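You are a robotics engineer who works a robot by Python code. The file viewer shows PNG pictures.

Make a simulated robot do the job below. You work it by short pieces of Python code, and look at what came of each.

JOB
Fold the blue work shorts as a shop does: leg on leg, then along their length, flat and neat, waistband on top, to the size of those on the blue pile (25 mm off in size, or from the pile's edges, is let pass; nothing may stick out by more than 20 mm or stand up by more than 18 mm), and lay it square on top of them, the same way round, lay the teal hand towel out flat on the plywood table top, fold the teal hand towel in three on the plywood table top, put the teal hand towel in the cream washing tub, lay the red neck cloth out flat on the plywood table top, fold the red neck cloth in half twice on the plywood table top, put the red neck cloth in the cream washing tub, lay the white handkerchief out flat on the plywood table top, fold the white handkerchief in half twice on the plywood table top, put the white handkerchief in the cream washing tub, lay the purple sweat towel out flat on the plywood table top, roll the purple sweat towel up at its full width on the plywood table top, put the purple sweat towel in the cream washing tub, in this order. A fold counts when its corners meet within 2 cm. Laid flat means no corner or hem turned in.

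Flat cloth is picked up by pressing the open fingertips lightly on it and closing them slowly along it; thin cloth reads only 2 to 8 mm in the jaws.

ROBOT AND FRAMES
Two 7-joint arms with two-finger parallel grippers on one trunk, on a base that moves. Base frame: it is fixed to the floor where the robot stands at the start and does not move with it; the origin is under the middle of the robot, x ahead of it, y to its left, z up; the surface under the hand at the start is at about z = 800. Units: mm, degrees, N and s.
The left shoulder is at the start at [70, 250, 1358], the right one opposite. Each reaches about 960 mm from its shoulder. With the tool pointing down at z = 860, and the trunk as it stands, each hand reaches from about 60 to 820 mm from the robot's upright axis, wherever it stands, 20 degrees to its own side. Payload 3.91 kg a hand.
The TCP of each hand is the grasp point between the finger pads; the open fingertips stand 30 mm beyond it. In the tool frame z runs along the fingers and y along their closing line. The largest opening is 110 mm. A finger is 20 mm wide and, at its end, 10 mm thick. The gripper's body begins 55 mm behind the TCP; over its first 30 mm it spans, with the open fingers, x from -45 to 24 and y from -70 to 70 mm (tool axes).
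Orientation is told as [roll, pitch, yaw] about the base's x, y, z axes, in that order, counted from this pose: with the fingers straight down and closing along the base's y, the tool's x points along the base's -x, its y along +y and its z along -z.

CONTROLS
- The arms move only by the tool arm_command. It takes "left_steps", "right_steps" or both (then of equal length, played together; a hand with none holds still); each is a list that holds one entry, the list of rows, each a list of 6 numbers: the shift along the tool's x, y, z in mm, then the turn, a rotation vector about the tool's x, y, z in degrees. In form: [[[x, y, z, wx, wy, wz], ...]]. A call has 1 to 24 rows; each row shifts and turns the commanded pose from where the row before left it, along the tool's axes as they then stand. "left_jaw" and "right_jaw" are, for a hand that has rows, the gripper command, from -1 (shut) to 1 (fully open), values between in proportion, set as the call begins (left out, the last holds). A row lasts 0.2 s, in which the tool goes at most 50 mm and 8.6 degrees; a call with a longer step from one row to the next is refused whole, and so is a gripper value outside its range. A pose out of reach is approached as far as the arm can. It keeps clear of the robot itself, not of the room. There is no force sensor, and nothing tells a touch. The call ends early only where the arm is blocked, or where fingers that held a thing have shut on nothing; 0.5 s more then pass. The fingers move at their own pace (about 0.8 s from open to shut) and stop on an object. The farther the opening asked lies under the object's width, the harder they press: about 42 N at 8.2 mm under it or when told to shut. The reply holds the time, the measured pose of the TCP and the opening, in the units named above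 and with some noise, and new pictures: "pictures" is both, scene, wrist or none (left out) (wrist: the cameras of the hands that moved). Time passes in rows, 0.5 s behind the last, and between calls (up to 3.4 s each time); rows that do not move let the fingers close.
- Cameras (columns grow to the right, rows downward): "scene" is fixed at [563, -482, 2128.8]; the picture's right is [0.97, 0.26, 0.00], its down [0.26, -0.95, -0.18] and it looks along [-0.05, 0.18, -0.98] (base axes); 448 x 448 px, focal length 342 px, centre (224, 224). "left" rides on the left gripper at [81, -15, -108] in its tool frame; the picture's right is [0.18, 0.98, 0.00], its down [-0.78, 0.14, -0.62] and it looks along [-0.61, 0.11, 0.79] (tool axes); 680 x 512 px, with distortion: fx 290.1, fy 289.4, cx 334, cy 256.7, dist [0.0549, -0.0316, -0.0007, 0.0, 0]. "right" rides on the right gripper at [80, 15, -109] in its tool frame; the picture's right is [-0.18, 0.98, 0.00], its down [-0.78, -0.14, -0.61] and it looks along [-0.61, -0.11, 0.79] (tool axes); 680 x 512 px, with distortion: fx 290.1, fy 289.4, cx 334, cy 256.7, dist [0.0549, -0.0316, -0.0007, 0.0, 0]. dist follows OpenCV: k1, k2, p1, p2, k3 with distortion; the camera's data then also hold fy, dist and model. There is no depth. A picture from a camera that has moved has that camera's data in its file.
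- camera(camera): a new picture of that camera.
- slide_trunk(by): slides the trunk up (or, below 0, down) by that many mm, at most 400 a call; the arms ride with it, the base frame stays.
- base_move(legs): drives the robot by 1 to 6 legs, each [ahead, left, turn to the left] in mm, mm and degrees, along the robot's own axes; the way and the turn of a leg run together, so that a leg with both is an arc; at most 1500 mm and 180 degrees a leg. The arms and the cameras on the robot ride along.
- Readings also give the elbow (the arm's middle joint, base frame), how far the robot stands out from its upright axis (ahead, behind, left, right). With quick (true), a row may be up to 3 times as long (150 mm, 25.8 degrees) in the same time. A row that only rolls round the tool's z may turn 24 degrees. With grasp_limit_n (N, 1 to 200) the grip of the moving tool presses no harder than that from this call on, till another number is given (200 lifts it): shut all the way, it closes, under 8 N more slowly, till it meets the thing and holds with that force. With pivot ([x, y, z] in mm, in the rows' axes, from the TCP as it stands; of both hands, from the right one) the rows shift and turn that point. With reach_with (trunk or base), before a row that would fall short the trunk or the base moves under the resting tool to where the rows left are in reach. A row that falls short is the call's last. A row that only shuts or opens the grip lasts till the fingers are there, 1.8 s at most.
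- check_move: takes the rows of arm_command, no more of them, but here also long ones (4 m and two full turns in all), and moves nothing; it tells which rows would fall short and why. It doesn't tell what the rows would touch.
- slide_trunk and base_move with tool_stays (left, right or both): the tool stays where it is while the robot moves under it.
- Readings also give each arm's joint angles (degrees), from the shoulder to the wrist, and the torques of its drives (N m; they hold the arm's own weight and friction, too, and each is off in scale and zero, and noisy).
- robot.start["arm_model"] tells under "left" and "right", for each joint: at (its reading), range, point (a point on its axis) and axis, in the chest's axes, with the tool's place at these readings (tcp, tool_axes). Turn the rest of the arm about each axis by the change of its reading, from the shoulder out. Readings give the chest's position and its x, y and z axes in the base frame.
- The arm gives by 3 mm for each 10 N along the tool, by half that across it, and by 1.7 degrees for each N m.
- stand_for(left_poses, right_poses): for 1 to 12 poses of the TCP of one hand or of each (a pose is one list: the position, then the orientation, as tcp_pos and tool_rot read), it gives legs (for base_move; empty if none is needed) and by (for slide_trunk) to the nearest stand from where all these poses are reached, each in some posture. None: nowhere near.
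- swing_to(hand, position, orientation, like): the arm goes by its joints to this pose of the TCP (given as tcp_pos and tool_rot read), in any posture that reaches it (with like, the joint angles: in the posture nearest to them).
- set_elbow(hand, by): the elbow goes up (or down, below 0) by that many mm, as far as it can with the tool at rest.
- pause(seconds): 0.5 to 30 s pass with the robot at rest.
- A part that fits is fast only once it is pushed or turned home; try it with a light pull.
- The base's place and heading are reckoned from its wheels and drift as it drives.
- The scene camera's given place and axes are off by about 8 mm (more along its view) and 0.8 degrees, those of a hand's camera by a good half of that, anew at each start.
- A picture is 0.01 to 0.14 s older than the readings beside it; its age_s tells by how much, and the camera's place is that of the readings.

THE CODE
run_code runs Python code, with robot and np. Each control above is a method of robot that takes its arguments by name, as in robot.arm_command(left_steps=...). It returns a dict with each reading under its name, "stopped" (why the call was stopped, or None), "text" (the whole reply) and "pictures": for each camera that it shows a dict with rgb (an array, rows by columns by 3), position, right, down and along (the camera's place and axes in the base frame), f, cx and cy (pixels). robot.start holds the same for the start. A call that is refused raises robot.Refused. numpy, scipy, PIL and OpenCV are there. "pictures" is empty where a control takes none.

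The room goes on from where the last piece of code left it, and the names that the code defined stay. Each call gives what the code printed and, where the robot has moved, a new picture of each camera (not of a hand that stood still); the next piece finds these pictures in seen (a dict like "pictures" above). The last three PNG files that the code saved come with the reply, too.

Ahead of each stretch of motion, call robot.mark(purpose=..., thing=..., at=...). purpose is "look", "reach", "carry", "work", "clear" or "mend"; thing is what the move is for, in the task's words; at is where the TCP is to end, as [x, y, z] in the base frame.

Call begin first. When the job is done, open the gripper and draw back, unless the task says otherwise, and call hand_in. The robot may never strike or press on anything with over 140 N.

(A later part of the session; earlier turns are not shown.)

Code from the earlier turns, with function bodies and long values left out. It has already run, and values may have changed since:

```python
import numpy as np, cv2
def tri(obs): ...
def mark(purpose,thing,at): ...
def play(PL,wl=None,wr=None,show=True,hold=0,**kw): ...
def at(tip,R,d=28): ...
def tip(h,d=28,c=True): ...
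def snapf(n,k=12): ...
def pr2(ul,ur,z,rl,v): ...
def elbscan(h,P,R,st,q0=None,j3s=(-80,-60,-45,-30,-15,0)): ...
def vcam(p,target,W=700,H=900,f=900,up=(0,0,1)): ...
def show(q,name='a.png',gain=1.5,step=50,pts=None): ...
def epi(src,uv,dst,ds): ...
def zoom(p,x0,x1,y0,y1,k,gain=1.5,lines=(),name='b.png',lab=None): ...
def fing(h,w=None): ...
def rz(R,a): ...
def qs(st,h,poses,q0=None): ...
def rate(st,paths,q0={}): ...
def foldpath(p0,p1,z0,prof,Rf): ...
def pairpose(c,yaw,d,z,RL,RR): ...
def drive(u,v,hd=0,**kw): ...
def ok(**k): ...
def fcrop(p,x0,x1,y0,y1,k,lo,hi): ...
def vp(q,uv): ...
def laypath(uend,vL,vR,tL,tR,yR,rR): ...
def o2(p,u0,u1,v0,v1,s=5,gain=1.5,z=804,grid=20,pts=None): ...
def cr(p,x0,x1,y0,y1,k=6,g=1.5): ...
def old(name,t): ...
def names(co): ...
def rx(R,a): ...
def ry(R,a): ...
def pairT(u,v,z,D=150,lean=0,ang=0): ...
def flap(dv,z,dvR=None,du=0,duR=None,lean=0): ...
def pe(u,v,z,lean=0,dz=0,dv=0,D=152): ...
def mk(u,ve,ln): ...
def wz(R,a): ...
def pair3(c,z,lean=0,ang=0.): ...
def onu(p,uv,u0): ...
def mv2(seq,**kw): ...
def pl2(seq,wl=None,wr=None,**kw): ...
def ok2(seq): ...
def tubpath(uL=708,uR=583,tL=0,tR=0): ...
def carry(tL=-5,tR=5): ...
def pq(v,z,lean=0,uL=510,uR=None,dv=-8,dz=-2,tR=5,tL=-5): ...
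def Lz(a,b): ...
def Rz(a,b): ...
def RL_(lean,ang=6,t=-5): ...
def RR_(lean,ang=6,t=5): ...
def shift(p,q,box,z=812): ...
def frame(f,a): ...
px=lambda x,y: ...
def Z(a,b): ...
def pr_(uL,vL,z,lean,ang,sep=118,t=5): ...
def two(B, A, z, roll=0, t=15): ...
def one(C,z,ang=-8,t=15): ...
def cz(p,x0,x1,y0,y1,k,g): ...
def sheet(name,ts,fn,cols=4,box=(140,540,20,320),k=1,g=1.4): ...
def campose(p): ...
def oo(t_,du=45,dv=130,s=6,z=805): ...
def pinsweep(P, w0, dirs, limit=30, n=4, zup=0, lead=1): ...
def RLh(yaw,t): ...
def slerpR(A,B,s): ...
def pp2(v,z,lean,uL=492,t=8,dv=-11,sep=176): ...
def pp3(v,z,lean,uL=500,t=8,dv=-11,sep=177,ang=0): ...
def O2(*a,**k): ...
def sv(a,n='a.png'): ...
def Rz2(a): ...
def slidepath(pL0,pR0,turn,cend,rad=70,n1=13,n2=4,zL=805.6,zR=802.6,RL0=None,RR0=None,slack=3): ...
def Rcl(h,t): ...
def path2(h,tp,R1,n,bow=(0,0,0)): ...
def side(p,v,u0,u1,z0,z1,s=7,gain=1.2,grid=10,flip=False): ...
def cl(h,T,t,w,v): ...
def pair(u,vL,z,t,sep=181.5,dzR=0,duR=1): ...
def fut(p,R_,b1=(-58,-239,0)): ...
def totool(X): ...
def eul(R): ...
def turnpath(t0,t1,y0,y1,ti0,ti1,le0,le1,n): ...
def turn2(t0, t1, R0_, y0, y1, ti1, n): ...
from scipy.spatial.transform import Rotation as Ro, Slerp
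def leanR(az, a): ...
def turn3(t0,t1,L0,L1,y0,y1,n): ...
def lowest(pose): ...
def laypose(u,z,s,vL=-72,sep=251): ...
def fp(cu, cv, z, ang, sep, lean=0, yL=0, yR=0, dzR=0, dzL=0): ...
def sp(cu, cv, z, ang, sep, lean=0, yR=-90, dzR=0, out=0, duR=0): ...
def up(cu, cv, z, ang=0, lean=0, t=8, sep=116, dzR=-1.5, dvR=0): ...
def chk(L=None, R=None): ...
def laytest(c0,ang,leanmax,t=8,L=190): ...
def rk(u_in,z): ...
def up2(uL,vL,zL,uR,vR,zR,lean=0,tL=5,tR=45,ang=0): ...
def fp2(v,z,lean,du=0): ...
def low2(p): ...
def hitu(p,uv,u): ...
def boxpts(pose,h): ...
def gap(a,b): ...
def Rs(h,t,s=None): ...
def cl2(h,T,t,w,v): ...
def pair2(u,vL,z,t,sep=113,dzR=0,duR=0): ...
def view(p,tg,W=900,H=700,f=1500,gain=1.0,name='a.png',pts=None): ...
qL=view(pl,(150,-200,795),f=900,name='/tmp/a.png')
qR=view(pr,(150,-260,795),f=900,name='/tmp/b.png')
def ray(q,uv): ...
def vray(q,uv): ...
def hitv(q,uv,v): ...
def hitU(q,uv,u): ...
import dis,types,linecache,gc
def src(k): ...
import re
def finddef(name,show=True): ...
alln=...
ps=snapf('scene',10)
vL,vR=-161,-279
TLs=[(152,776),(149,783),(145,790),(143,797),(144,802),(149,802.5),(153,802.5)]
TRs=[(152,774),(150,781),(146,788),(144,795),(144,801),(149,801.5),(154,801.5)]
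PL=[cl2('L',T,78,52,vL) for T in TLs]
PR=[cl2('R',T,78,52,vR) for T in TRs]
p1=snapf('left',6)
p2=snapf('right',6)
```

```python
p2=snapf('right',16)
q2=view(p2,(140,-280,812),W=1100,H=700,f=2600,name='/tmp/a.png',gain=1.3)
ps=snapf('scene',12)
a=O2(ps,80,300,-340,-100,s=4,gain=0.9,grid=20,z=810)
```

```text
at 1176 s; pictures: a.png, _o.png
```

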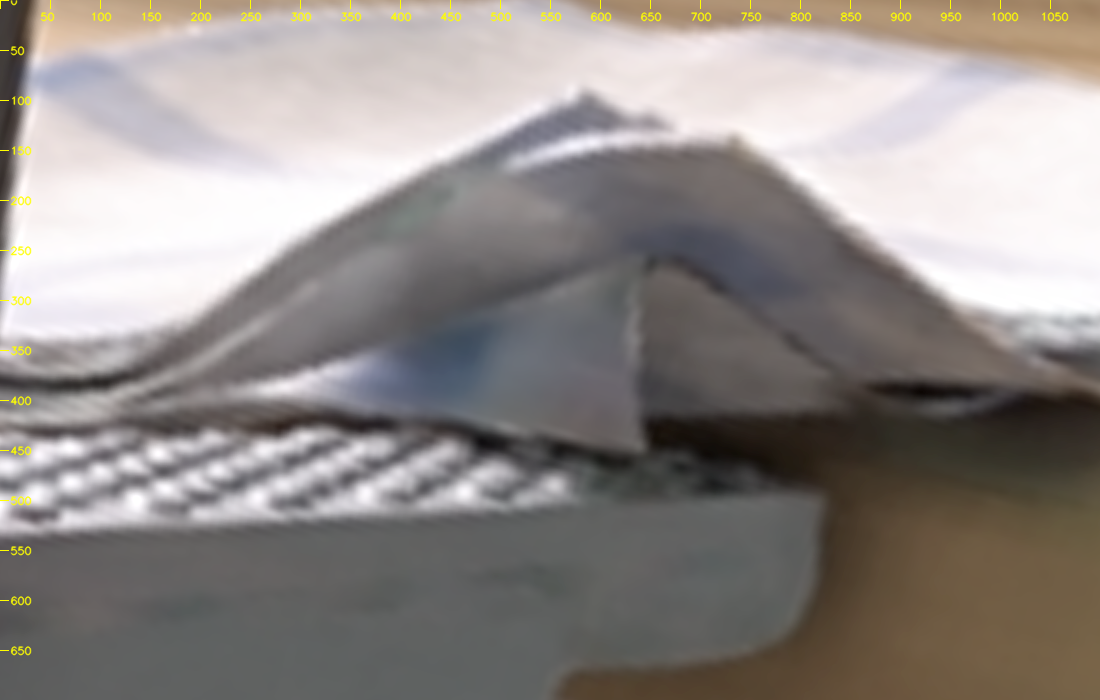

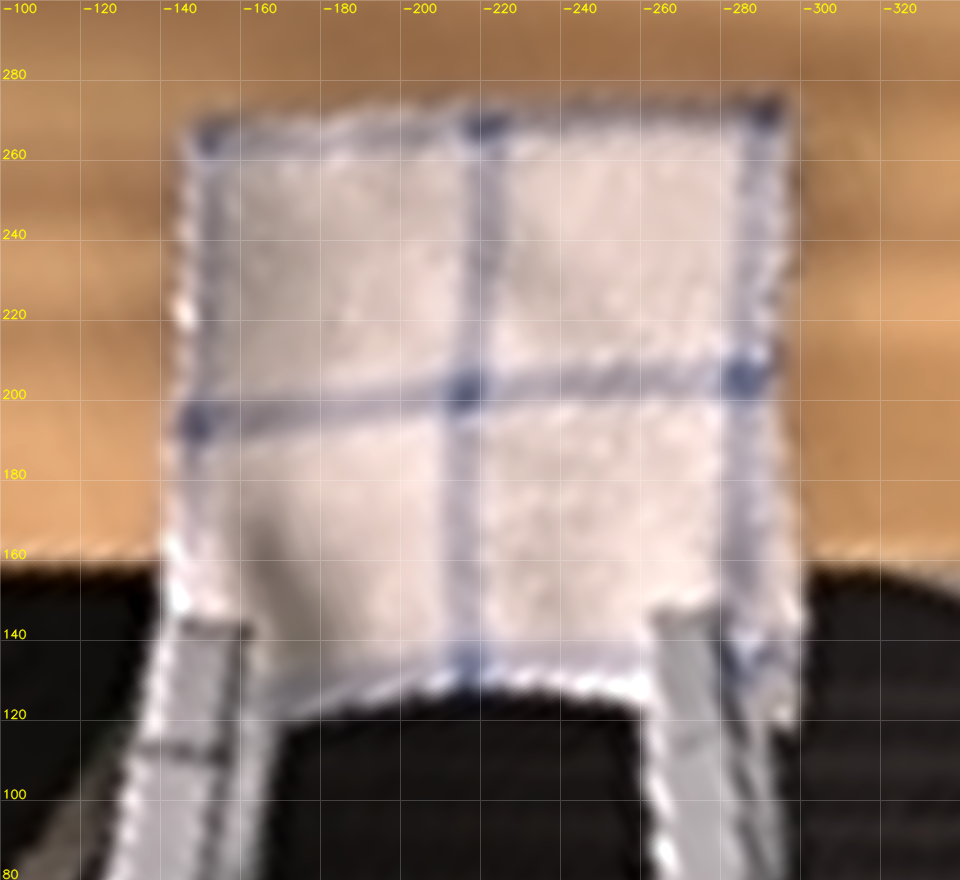

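```python
mark('mend','white handkerchief bottom corner',cl2('R',(139,803),78,52,vR)[0])
PR=[cl2('R',T,78,52,vR) for T in [(150,802),(145,802.5),(139,803)]]
if ok(R=PR): play({'R':PR})
p2=snapf('right',12)
q2=view(p2,(135,-280,812),W=1100,H=700,f=2400,name='/tmp/a.png',gain=1.3)
sv(side(p2,vR-10,100,220,770,850),'b.png')
```

```text
1 rows: every row is in reach
R t 1177.2 [ 117.  -282.8  834. ] [ 90.7   7.2 -77.9] err [-0.3  0.1 -0.2] 0.2 w 52.5 q [  40   23 -120   97  -49  -91   32] elb [   8. -614. 1070.]
at 1177 s; pictures: scene, right, a.png, b.png
```

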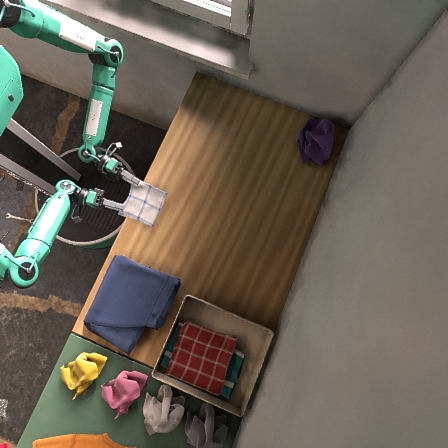

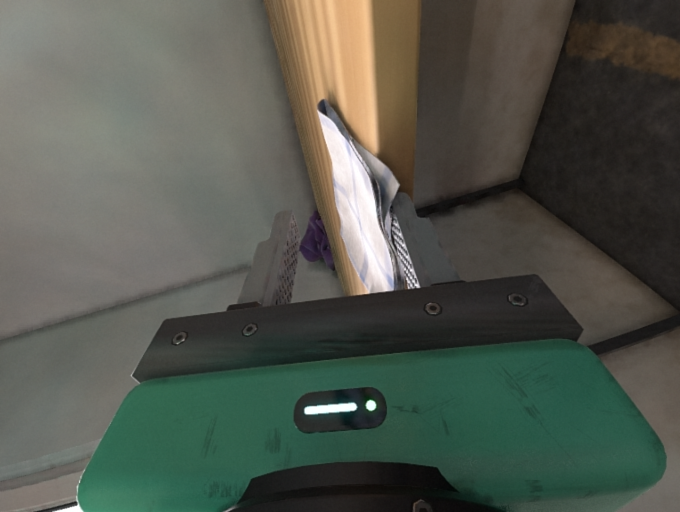

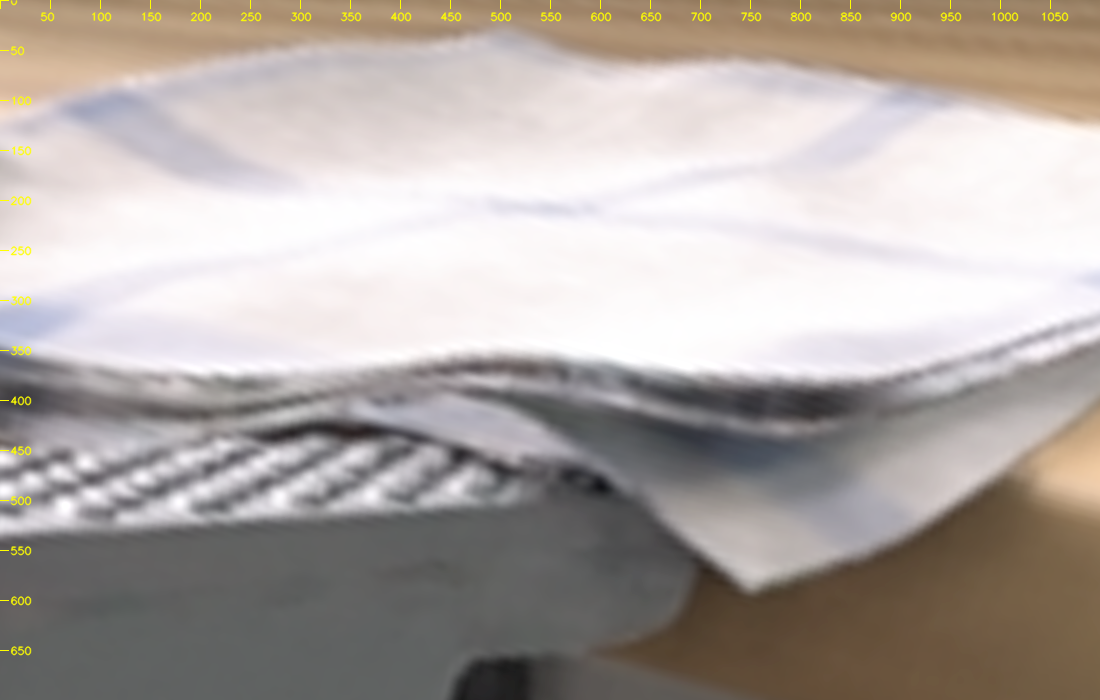

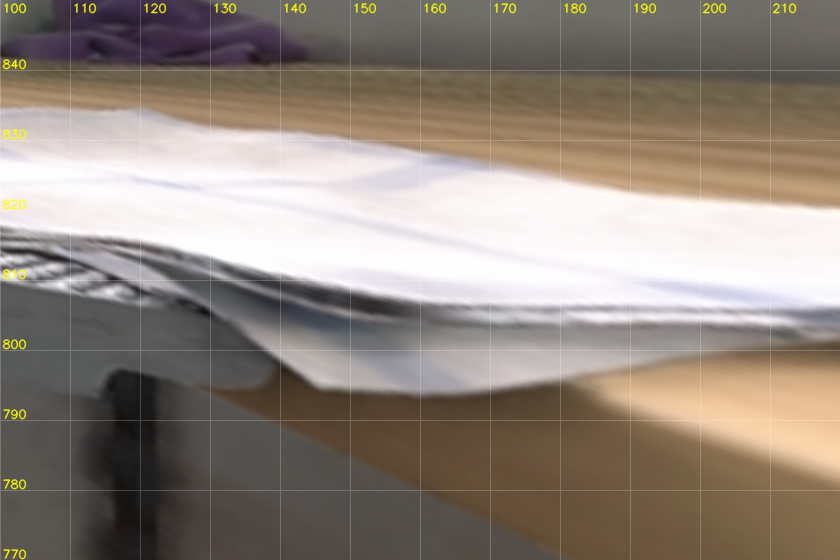

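```python
mark('reach','white handkerchief',cl2('R',(150,805),88,52,vR)[0])
PR=[cl2('R',T,t,52,vR) for T,t in [((139,804),83),((141,805),88),((145,805),88),((150,805),88)]]
if ok(R=PR): play({'R':PR})
p2=snapf('right',12)
q2=view(p2,(138,-280,812),W=1100,H=700,f=2400,name='/tmp/a.png',gain=1.1)
ps=snapf('scene',12)
a=O2(ps,80,300,-340,-100,s=4,gain=0.9,grid=20,z=810)
```

```text
2 rows: every row is in reach
R t 1178.5 [ 123.5 -283.   831.5] [ 89.8   8.1 -87.9] err [ 0.3 -0.1 -0.5] 0.2 w 52.5 q [  36   22 -118   90  -59  -93   33] elb [  -9. -605. 1054.]
at 1178 s; pictures: scene, right, a.png, _o.png
```

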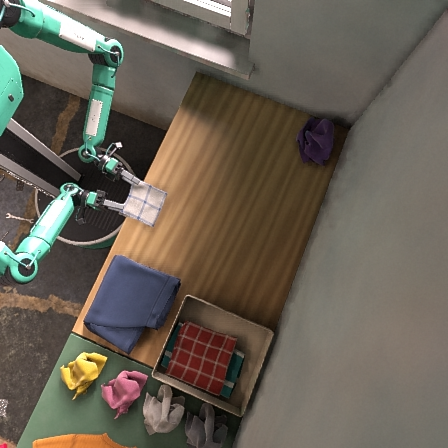

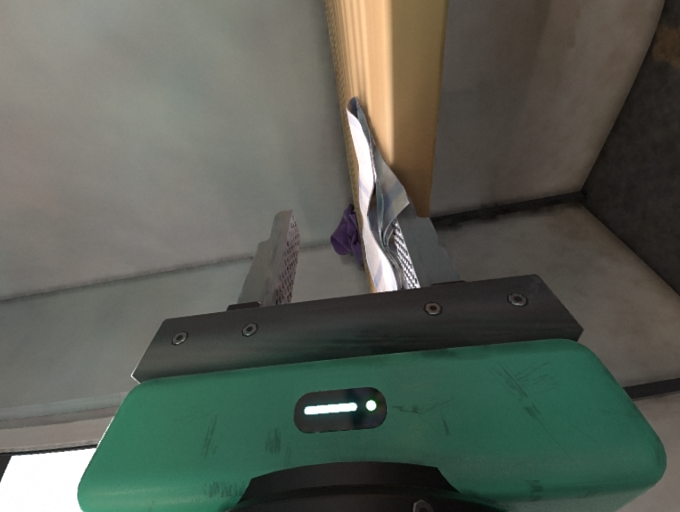

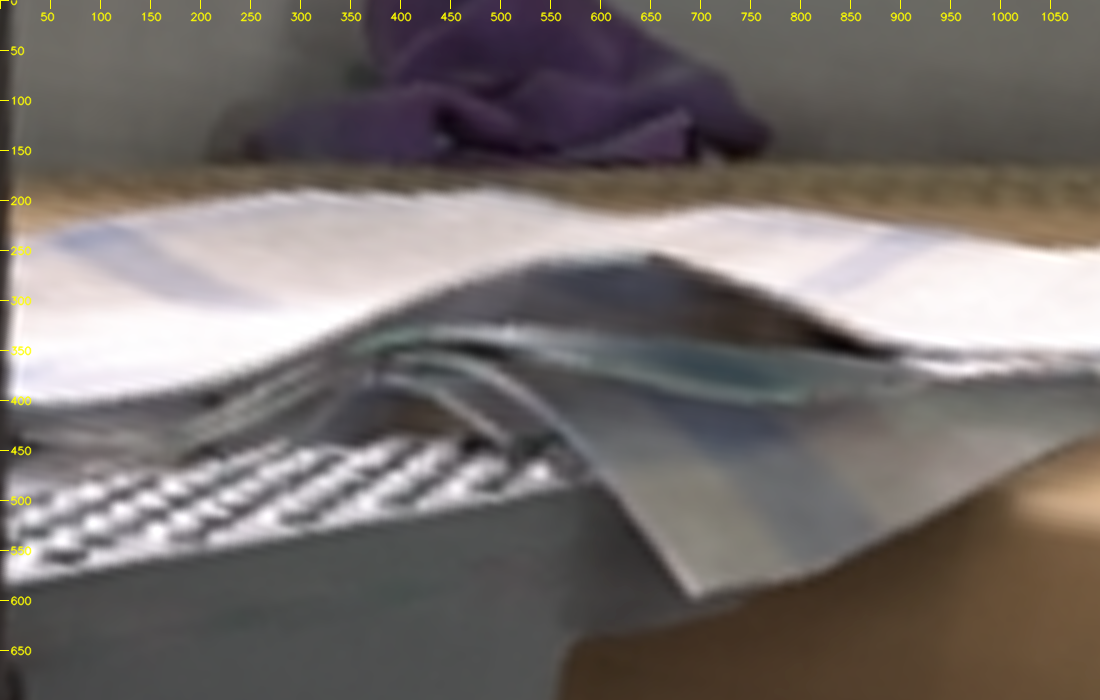

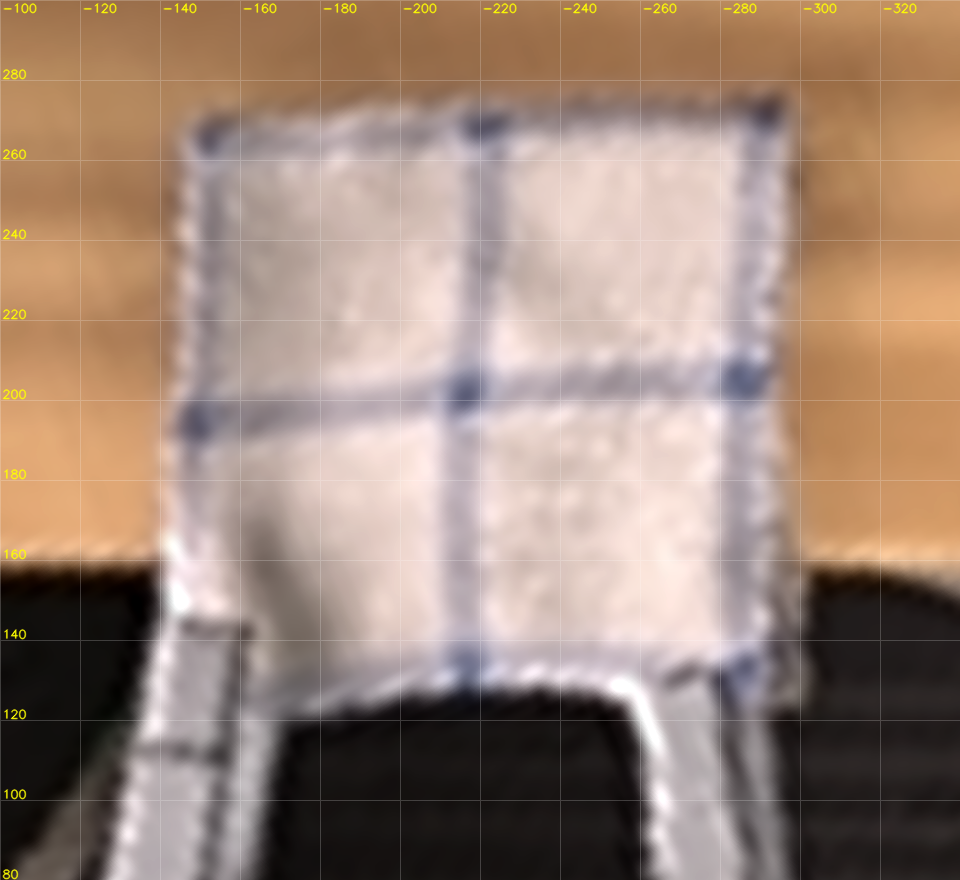

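```python
print(tip('L').round(1),tip('R').round(1))
tL0,tR0=tip('L'),tip('R')
tL1,tR1=np.array([153,vL,811.]),np.array([148,vR,811.])
ss=[0.0,0.2,0.55,0.85,1,1]
PL=[at(tL0+(tL1-tL0)*s,Rs('L',78+4*s)) for s in ss];PR=[at(tR0+(tR1-tR0)*s,Rs('R',88-6*s)) for s in ss]
mark('reach','white handkerchief',PR[-1][0])
if ok(L=PL,R=PR): play({'L':PL,'R':PR},0,0,hold=2,grasp_limit_n=30)
p1=snapf('left',8);p2=snapf('right',8)
q1=view(p1,(145,-165,812),W=900,H=600,f=1800,name='/tmp/a.png',gain=1.0)
q2=view(p2,(142,-280,812),W=900,H=600,f=1800,name='/tmp/b.png',gain=1.1)
```

```text
[ 158.4 -161.   827.9] [ 150.9 -279.   831. ]
1 rows: every row is in reach
L t 1181.8 [ 126.3 -156.8  815.2] [-90.1   8.   82. ] err [0.8 0.4 0.3] 0.1 w 3.2 q [ 19  27 -92  91 -70 -74  25] elb [-104.  193. 1018.]
R t 1181.8 [ 120.8 -283.1  815. ] [ 90.    7.8 -81.8] err [ 0.2 -0.2  0.1] 0.3 w 3.2 q [  35   23 -117   91  -55  -89   33] elb [ -14. -609. 1052.]
at 1182 s; pictures: scene, right, left, a.png, b.png
```

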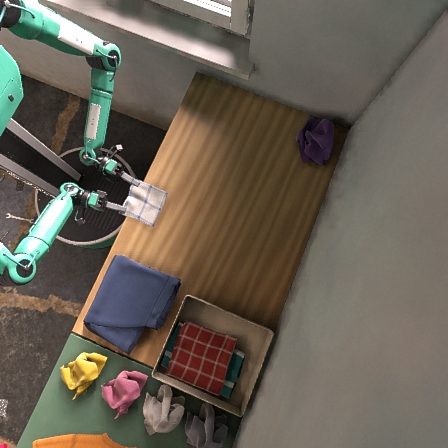

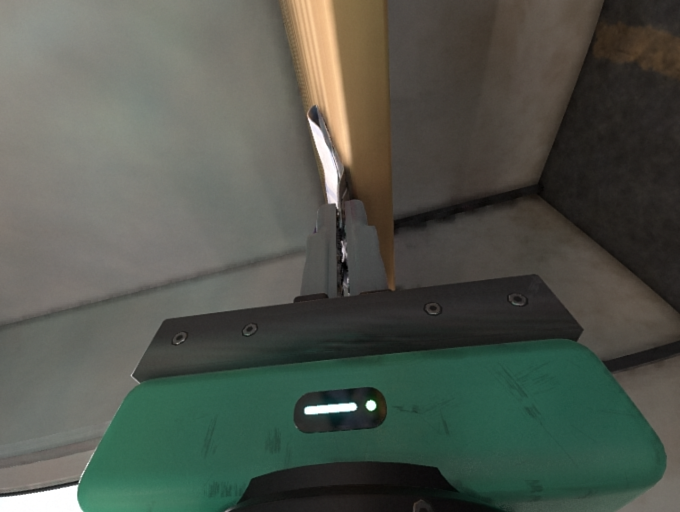

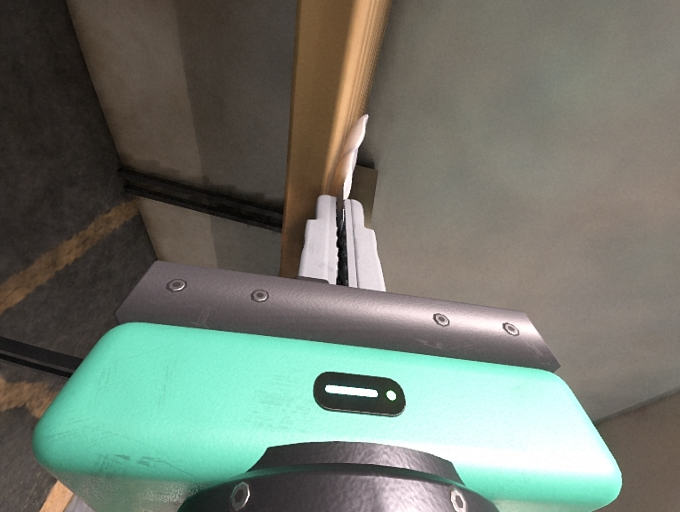

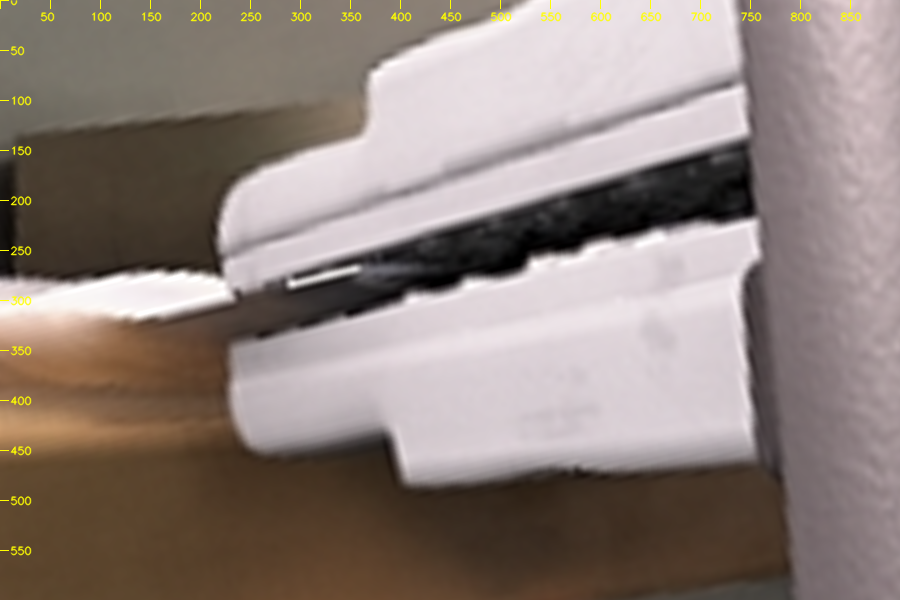

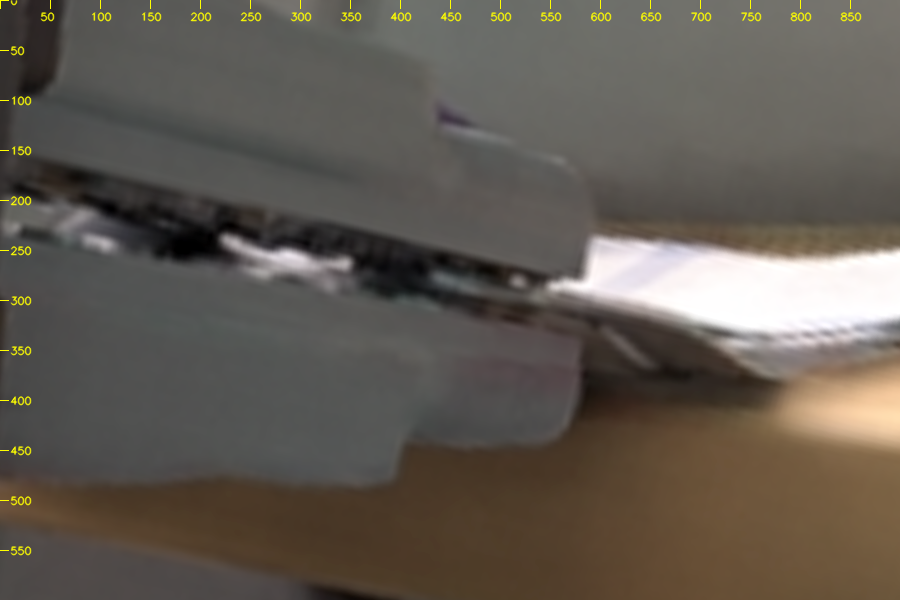

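```python
def pw(u,vL,z,t,sep=117,duR=-5,dzR=0):
    a=np.radians(t)
    return at((u,vL,z),Rs('L',t)),at((u+duR*np.sin(a),vL-sep,z-duR*np.cos(a)+dzR),Rs('R',t))
way=[(153,816,79),(155,825,73),(160,837,66),(167,851,59),(177,866,52),(189,882,45),(202,898,38),(215,915,31),(226,934,25),(234,956,20),(239,982,16),(242,1010,14),(244,1034,13),(245,1048,12)]
PP=[pw(u,vL,z,t) for u,z,t in way]; PL=[p[0] for p in PP]; PR=[p[1] for p in PP]
mark('carry','white handkerchief',PR[-1][0])
if ok(L=PL,R=PR): play({'L':PL,'R':PR})
p1=snapf('left',4);p2=snapf('right',4)
```

```text
11 rows: every row is in reach
L t 1185.8 [ 238.7 -157.3 1075.4] [-90.    7.9  12.1] err [-0.6 -0.2  0.3] 0.2 w 3.2 q [ 54  29 -64 113  54 -96 -20] elb [  75.  205. 1159.]
R t 1185.8 [ 238.9 -281.9 1079.7] [ 89.8   8.2 -12.2] err [ 0.7 -0.  -0.3] 0.3 w 3.2 q [ 74  32 -87 113  65 -80 -10] elb [ 112. -670. 1271.]
at 1186 s; pictures: scene, right, left
```

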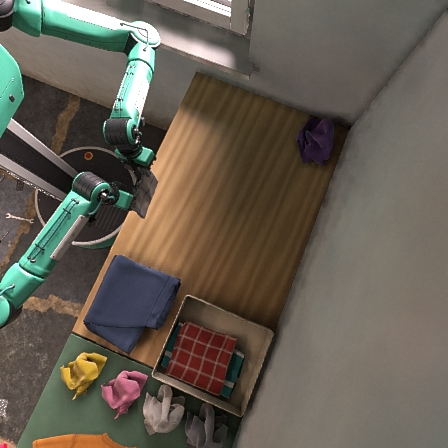

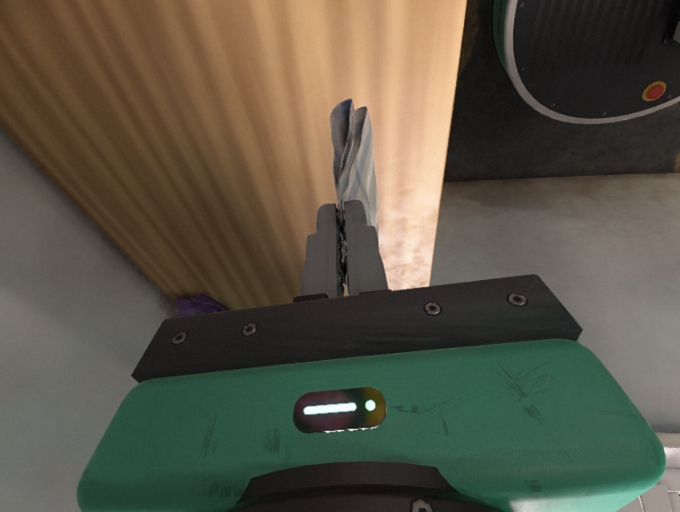

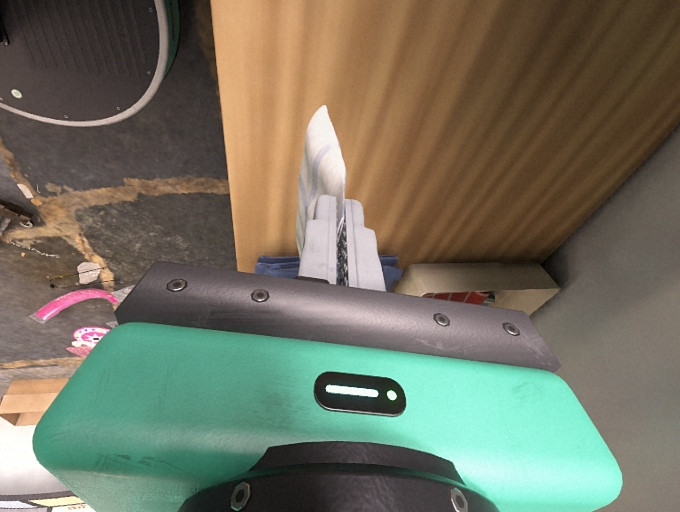

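```python
PP=[pw(660,-572,1048,12),pw(660,-572,950,25),pw(560,-572,865,45),pw(530,-572,880,50)]
rate((-18,-478,0,1359),{'L':[p[0] for p in PP],'R':[p[1] for p in PP]})
rate((-40,-490,0,1359),{'L':[p[0] for p in PP],'R':[p[1] for p in PP]})
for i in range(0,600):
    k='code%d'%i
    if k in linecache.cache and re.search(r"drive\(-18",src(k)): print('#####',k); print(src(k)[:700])
```

```text
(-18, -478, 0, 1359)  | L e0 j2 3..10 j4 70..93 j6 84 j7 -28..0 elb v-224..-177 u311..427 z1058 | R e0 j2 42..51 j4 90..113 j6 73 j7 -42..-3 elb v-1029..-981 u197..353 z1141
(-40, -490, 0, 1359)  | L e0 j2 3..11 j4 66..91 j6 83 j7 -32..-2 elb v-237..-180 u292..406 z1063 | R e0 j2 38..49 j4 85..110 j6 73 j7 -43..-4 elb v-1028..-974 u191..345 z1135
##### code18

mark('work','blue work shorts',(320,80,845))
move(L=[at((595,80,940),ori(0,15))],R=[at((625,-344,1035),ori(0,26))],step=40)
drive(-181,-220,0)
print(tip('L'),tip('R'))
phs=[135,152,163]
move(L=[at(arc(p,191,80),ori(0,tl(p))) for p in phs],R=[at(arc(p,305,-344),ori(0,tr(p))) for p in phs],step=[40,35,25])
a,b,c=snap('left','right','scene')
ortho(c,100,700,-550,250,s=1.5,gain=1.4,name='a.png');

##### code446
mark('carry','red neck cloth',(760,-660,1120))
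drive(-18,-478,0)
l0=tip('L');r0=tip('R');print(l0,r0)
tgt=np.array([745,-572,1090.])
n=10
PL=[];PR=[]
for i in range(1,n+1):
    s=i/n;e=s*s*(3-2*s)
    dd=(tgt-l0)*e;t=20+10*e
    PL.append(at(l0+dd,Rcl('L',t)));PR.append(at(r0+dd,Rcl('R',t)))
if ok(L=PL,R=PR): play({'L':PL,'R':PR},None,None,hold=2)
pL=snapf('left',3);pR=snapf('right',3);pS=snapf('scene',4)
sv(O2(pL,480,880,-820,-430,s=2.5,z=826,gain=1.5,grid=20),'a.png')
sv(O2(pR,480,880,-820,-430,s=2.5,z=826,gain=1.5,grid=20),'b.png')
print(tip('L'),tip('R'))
at 1186 s; pictures: none, as the robot has not moved
```

```python
mark('carry','white handkerchief',(660,-690,1060))
drive(-30,-485,0)
l0=tip('L');r0=tip('R');print(l0,r0)
d_=r0-l0; yawerr=np.degrees(np.arctan2(d_[0],-d_[1])); print(yawerr)
tgt=np.array([655,-572,1035.])
n=9
PL=[];PR=[]
for i in range(1,n+1):
    s=i/n;e=s*s*(3-2*s)
    dd=(tgt-l0)*e;t=12+6*e
    PL.append(at(l0+dd,Rs('L',t)));PR.append(at(r0+dd,Rs('R',t)))
if ok(L=PL,R=PR): play({'L':PL,'R':PR},None,None,hold=1)
pL=snapf('left',6);pR=snapf('right',6);pS=snapf('scene',6)
sv(O2(pL,480,880,-820,-430,s=2.5,z=828,gain=1.5,grid=20),'a.png')
sv(O2(pR,480,880,-820,-430,s=2.5,z=828,gain=1.5,grid=20),'b.png')
print(tip('L'),tip('R'))
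```

```text
L t 1189.2 [ 496.1 -432.8 1075.3] [-90.    8.1  12.2] err [0. 0. 0.] 0.0 w 3.2 q [ 54  29 -64 114  54 -96 -20] elb [ 331.  -70. 1159.]
R t 1189.2 [ 496.2 -558.5 1079.3] [ 89.8   8.2 -12.1] err [0. 0. 0.] 0.0 w 3.2 q [ 74  32 -87 113  65 -80 -10] elb [ 369. -946. 1271.]
base [ -32.9 -494.    -0.2 1363.8]
[ 502.  -436.8 1048.2] [ 502.1 -554.5 1052.2]
0.032937206958466976
5 rows: every row is in reach
L t 1192.3 [ 645.6 -568.1 1061.8] [-90.1   8.   17.9] err [-0.9  0.   0.4] 0.1 w 3.2 q [ 63   6 -67  76  46 -84 -30] elb [ 395. -225. 1187.]
R t 1192.3 [ 645.6 -693.3 1066.5] [ 90.1   8.  -17.9] err [-0.9  0.4  1.1] 0.1 w 3.2 q [ 75  41 -85  93  69 -68 -38] elb [ 338. -995. 1283.]
[ 655. -572. 1035.] [ 655.1 -689.8 1039. ]
at 1192 s; pictures: scene, right, left, a.png, _o.png, b.png
```

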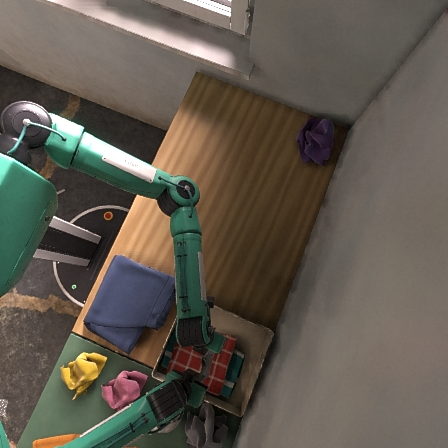

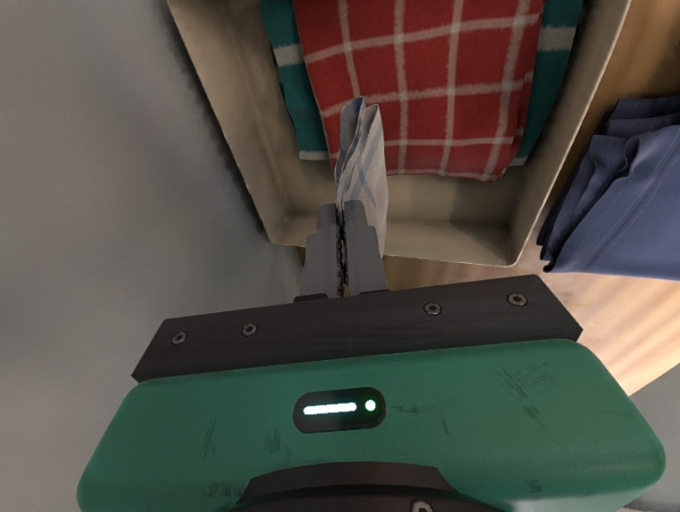

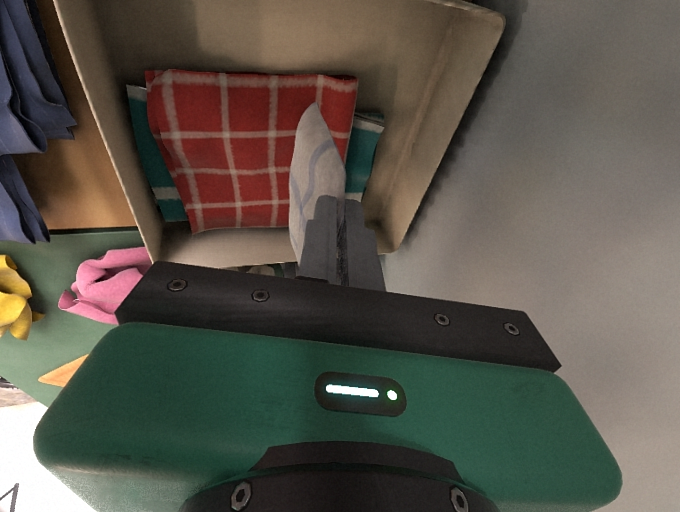

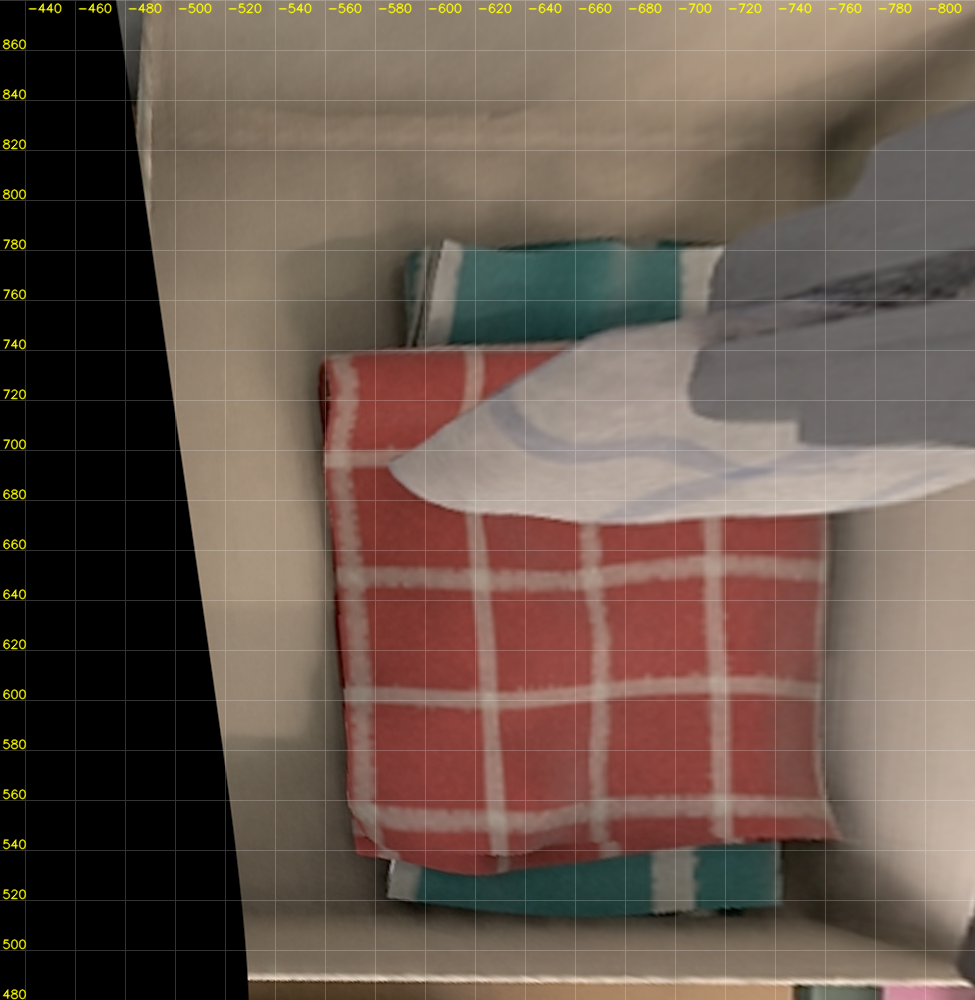

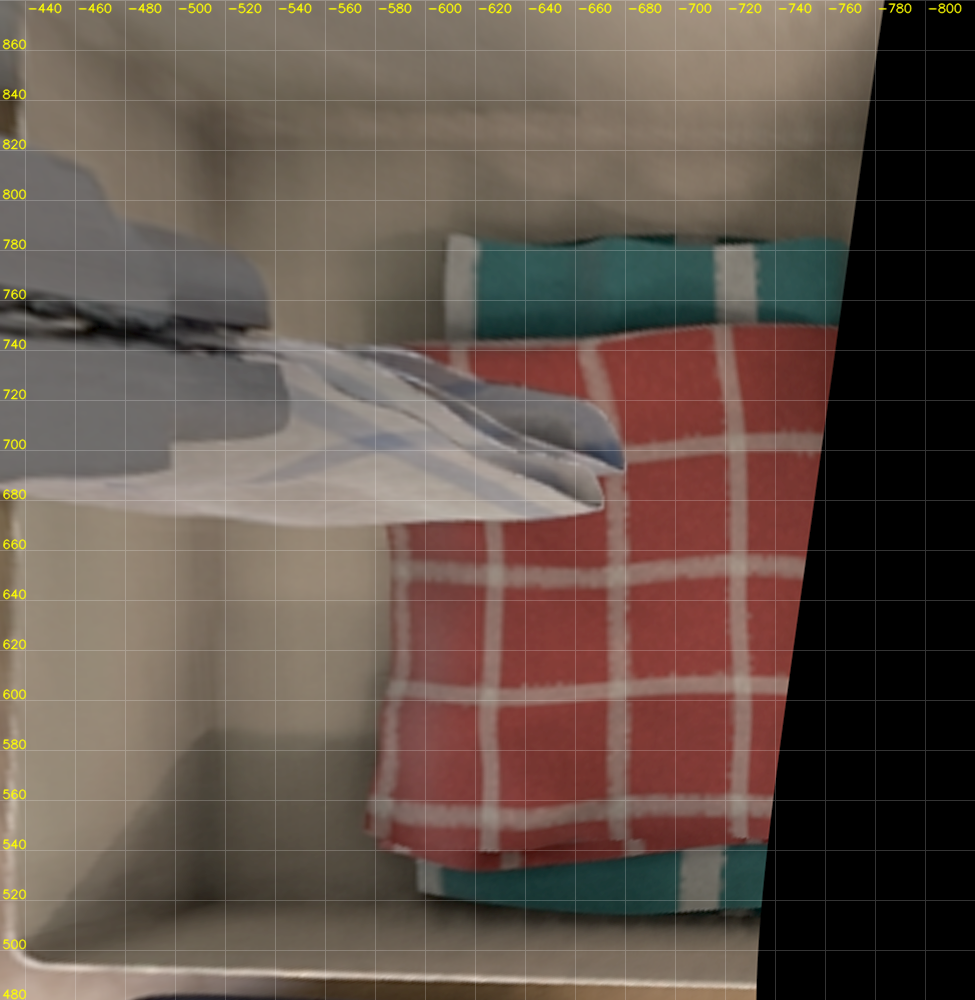

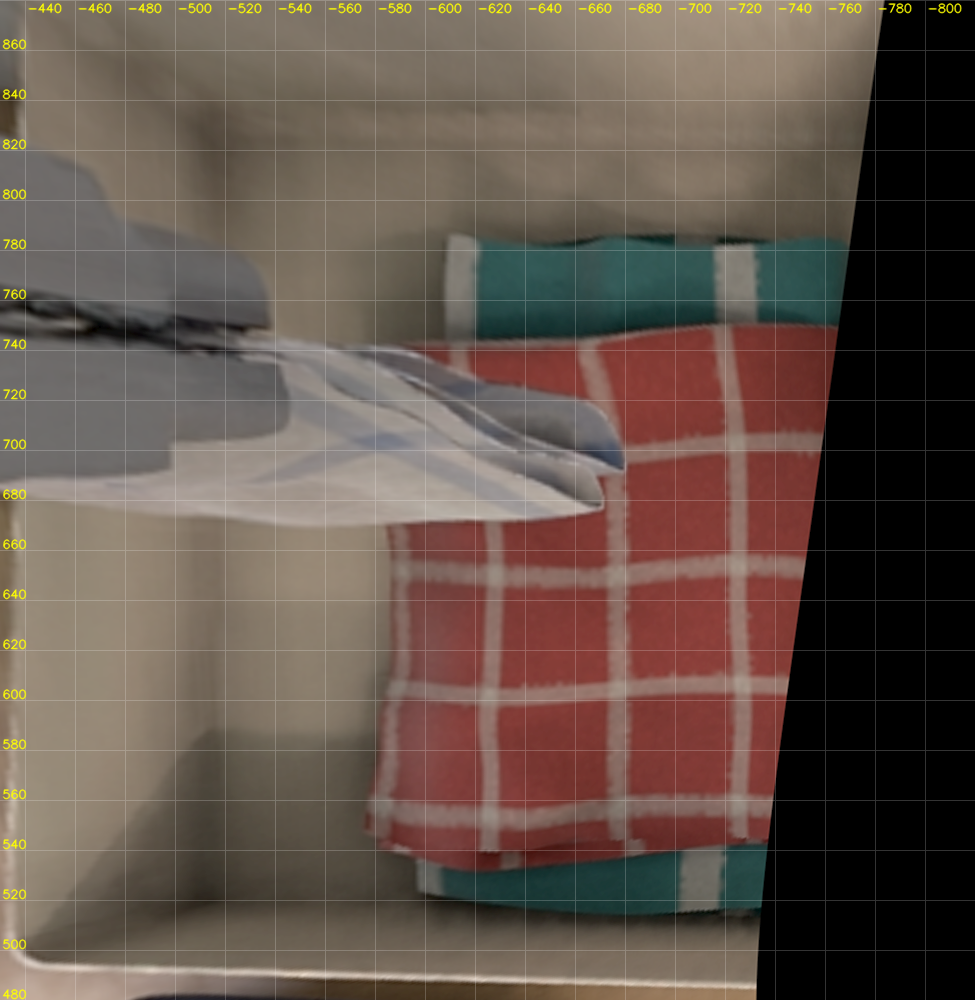

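```python
def pt(u,vL,z,t,yaw=5.5,sep=117.5,dzR=0):
    a=np.radians(t); M=Ro.from_euler('z',yaw,degrees=True).as_matrix()
    c=np.array([u,vL,z],float); d=M@np.array([-5*np.sin(a),-sep,5*np.cos(a)+dzR])
    return at(c,M@Rs('L',t)),at(c+d,M@Rs('R',t))
for p,uv3,L_ in ((pL,(693,-587,828),918),(pR,(693,-678,828),912),(pR,(677,-671,828),912)):
    o=p['position'];X=np.array(uv3,float);print(o.round(),(o+(X-o)*(L_-o[2])/(828-o[2])).round(1))
way=[(656,1028,19,1),(658,1012,20,2.5),(659,992,22,4),(659,973,23,5),(659,962,24,5.5)]
PP=[pt(u,-575,z,t,y) for u,z,t,y in way]; PL=[p[0] for p in PP]; PR=[p[1] for p in PP]
if ok(L=PL,R=PR): play({'L':PL,'R':PR},hold=1)
pL=snapf('left',6);pR=snapf('right',6)
a=O2(pL,500,800,-780,-500,s=3,z=830,gain=1.6,grid=20);b=O2(pR,500,800,-780,-500,s=3,z=830,gain=1.6,grid=20)
sv(np.hstack([a,b]),'a.png')
```

```text
[ 599. -471. 1154.] [ 667.1 -555.1  918. ]
[ 605. -790. 1159.] [ 670.6 -706.5  912. ]
[ 605. -790. 1159.] [ 658.7 -701.3  912. ]
2 rows: every row is in reach
L t 1194.4 [ 647.2 -572.5  988.6] [-84.6   8.1  23.7] err [-0.2 -0.3  1.3] 0.4 w 3.2 q [ 57   5 -71  73  35 -77 -23] elb [ 376. -233. 1152.]
R t 1194.4 [ 656.  -697.   992.1] [ 95.6   8.  -24.1] err [-1.4  0.1  0.2] 0.1 w 3.2 q [ 68  40 -87  89  60 -56 -43] elb [ 328. -992. 1246.]
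at 1194 s; pictures: scene, right, left, _o.png, a.png
```

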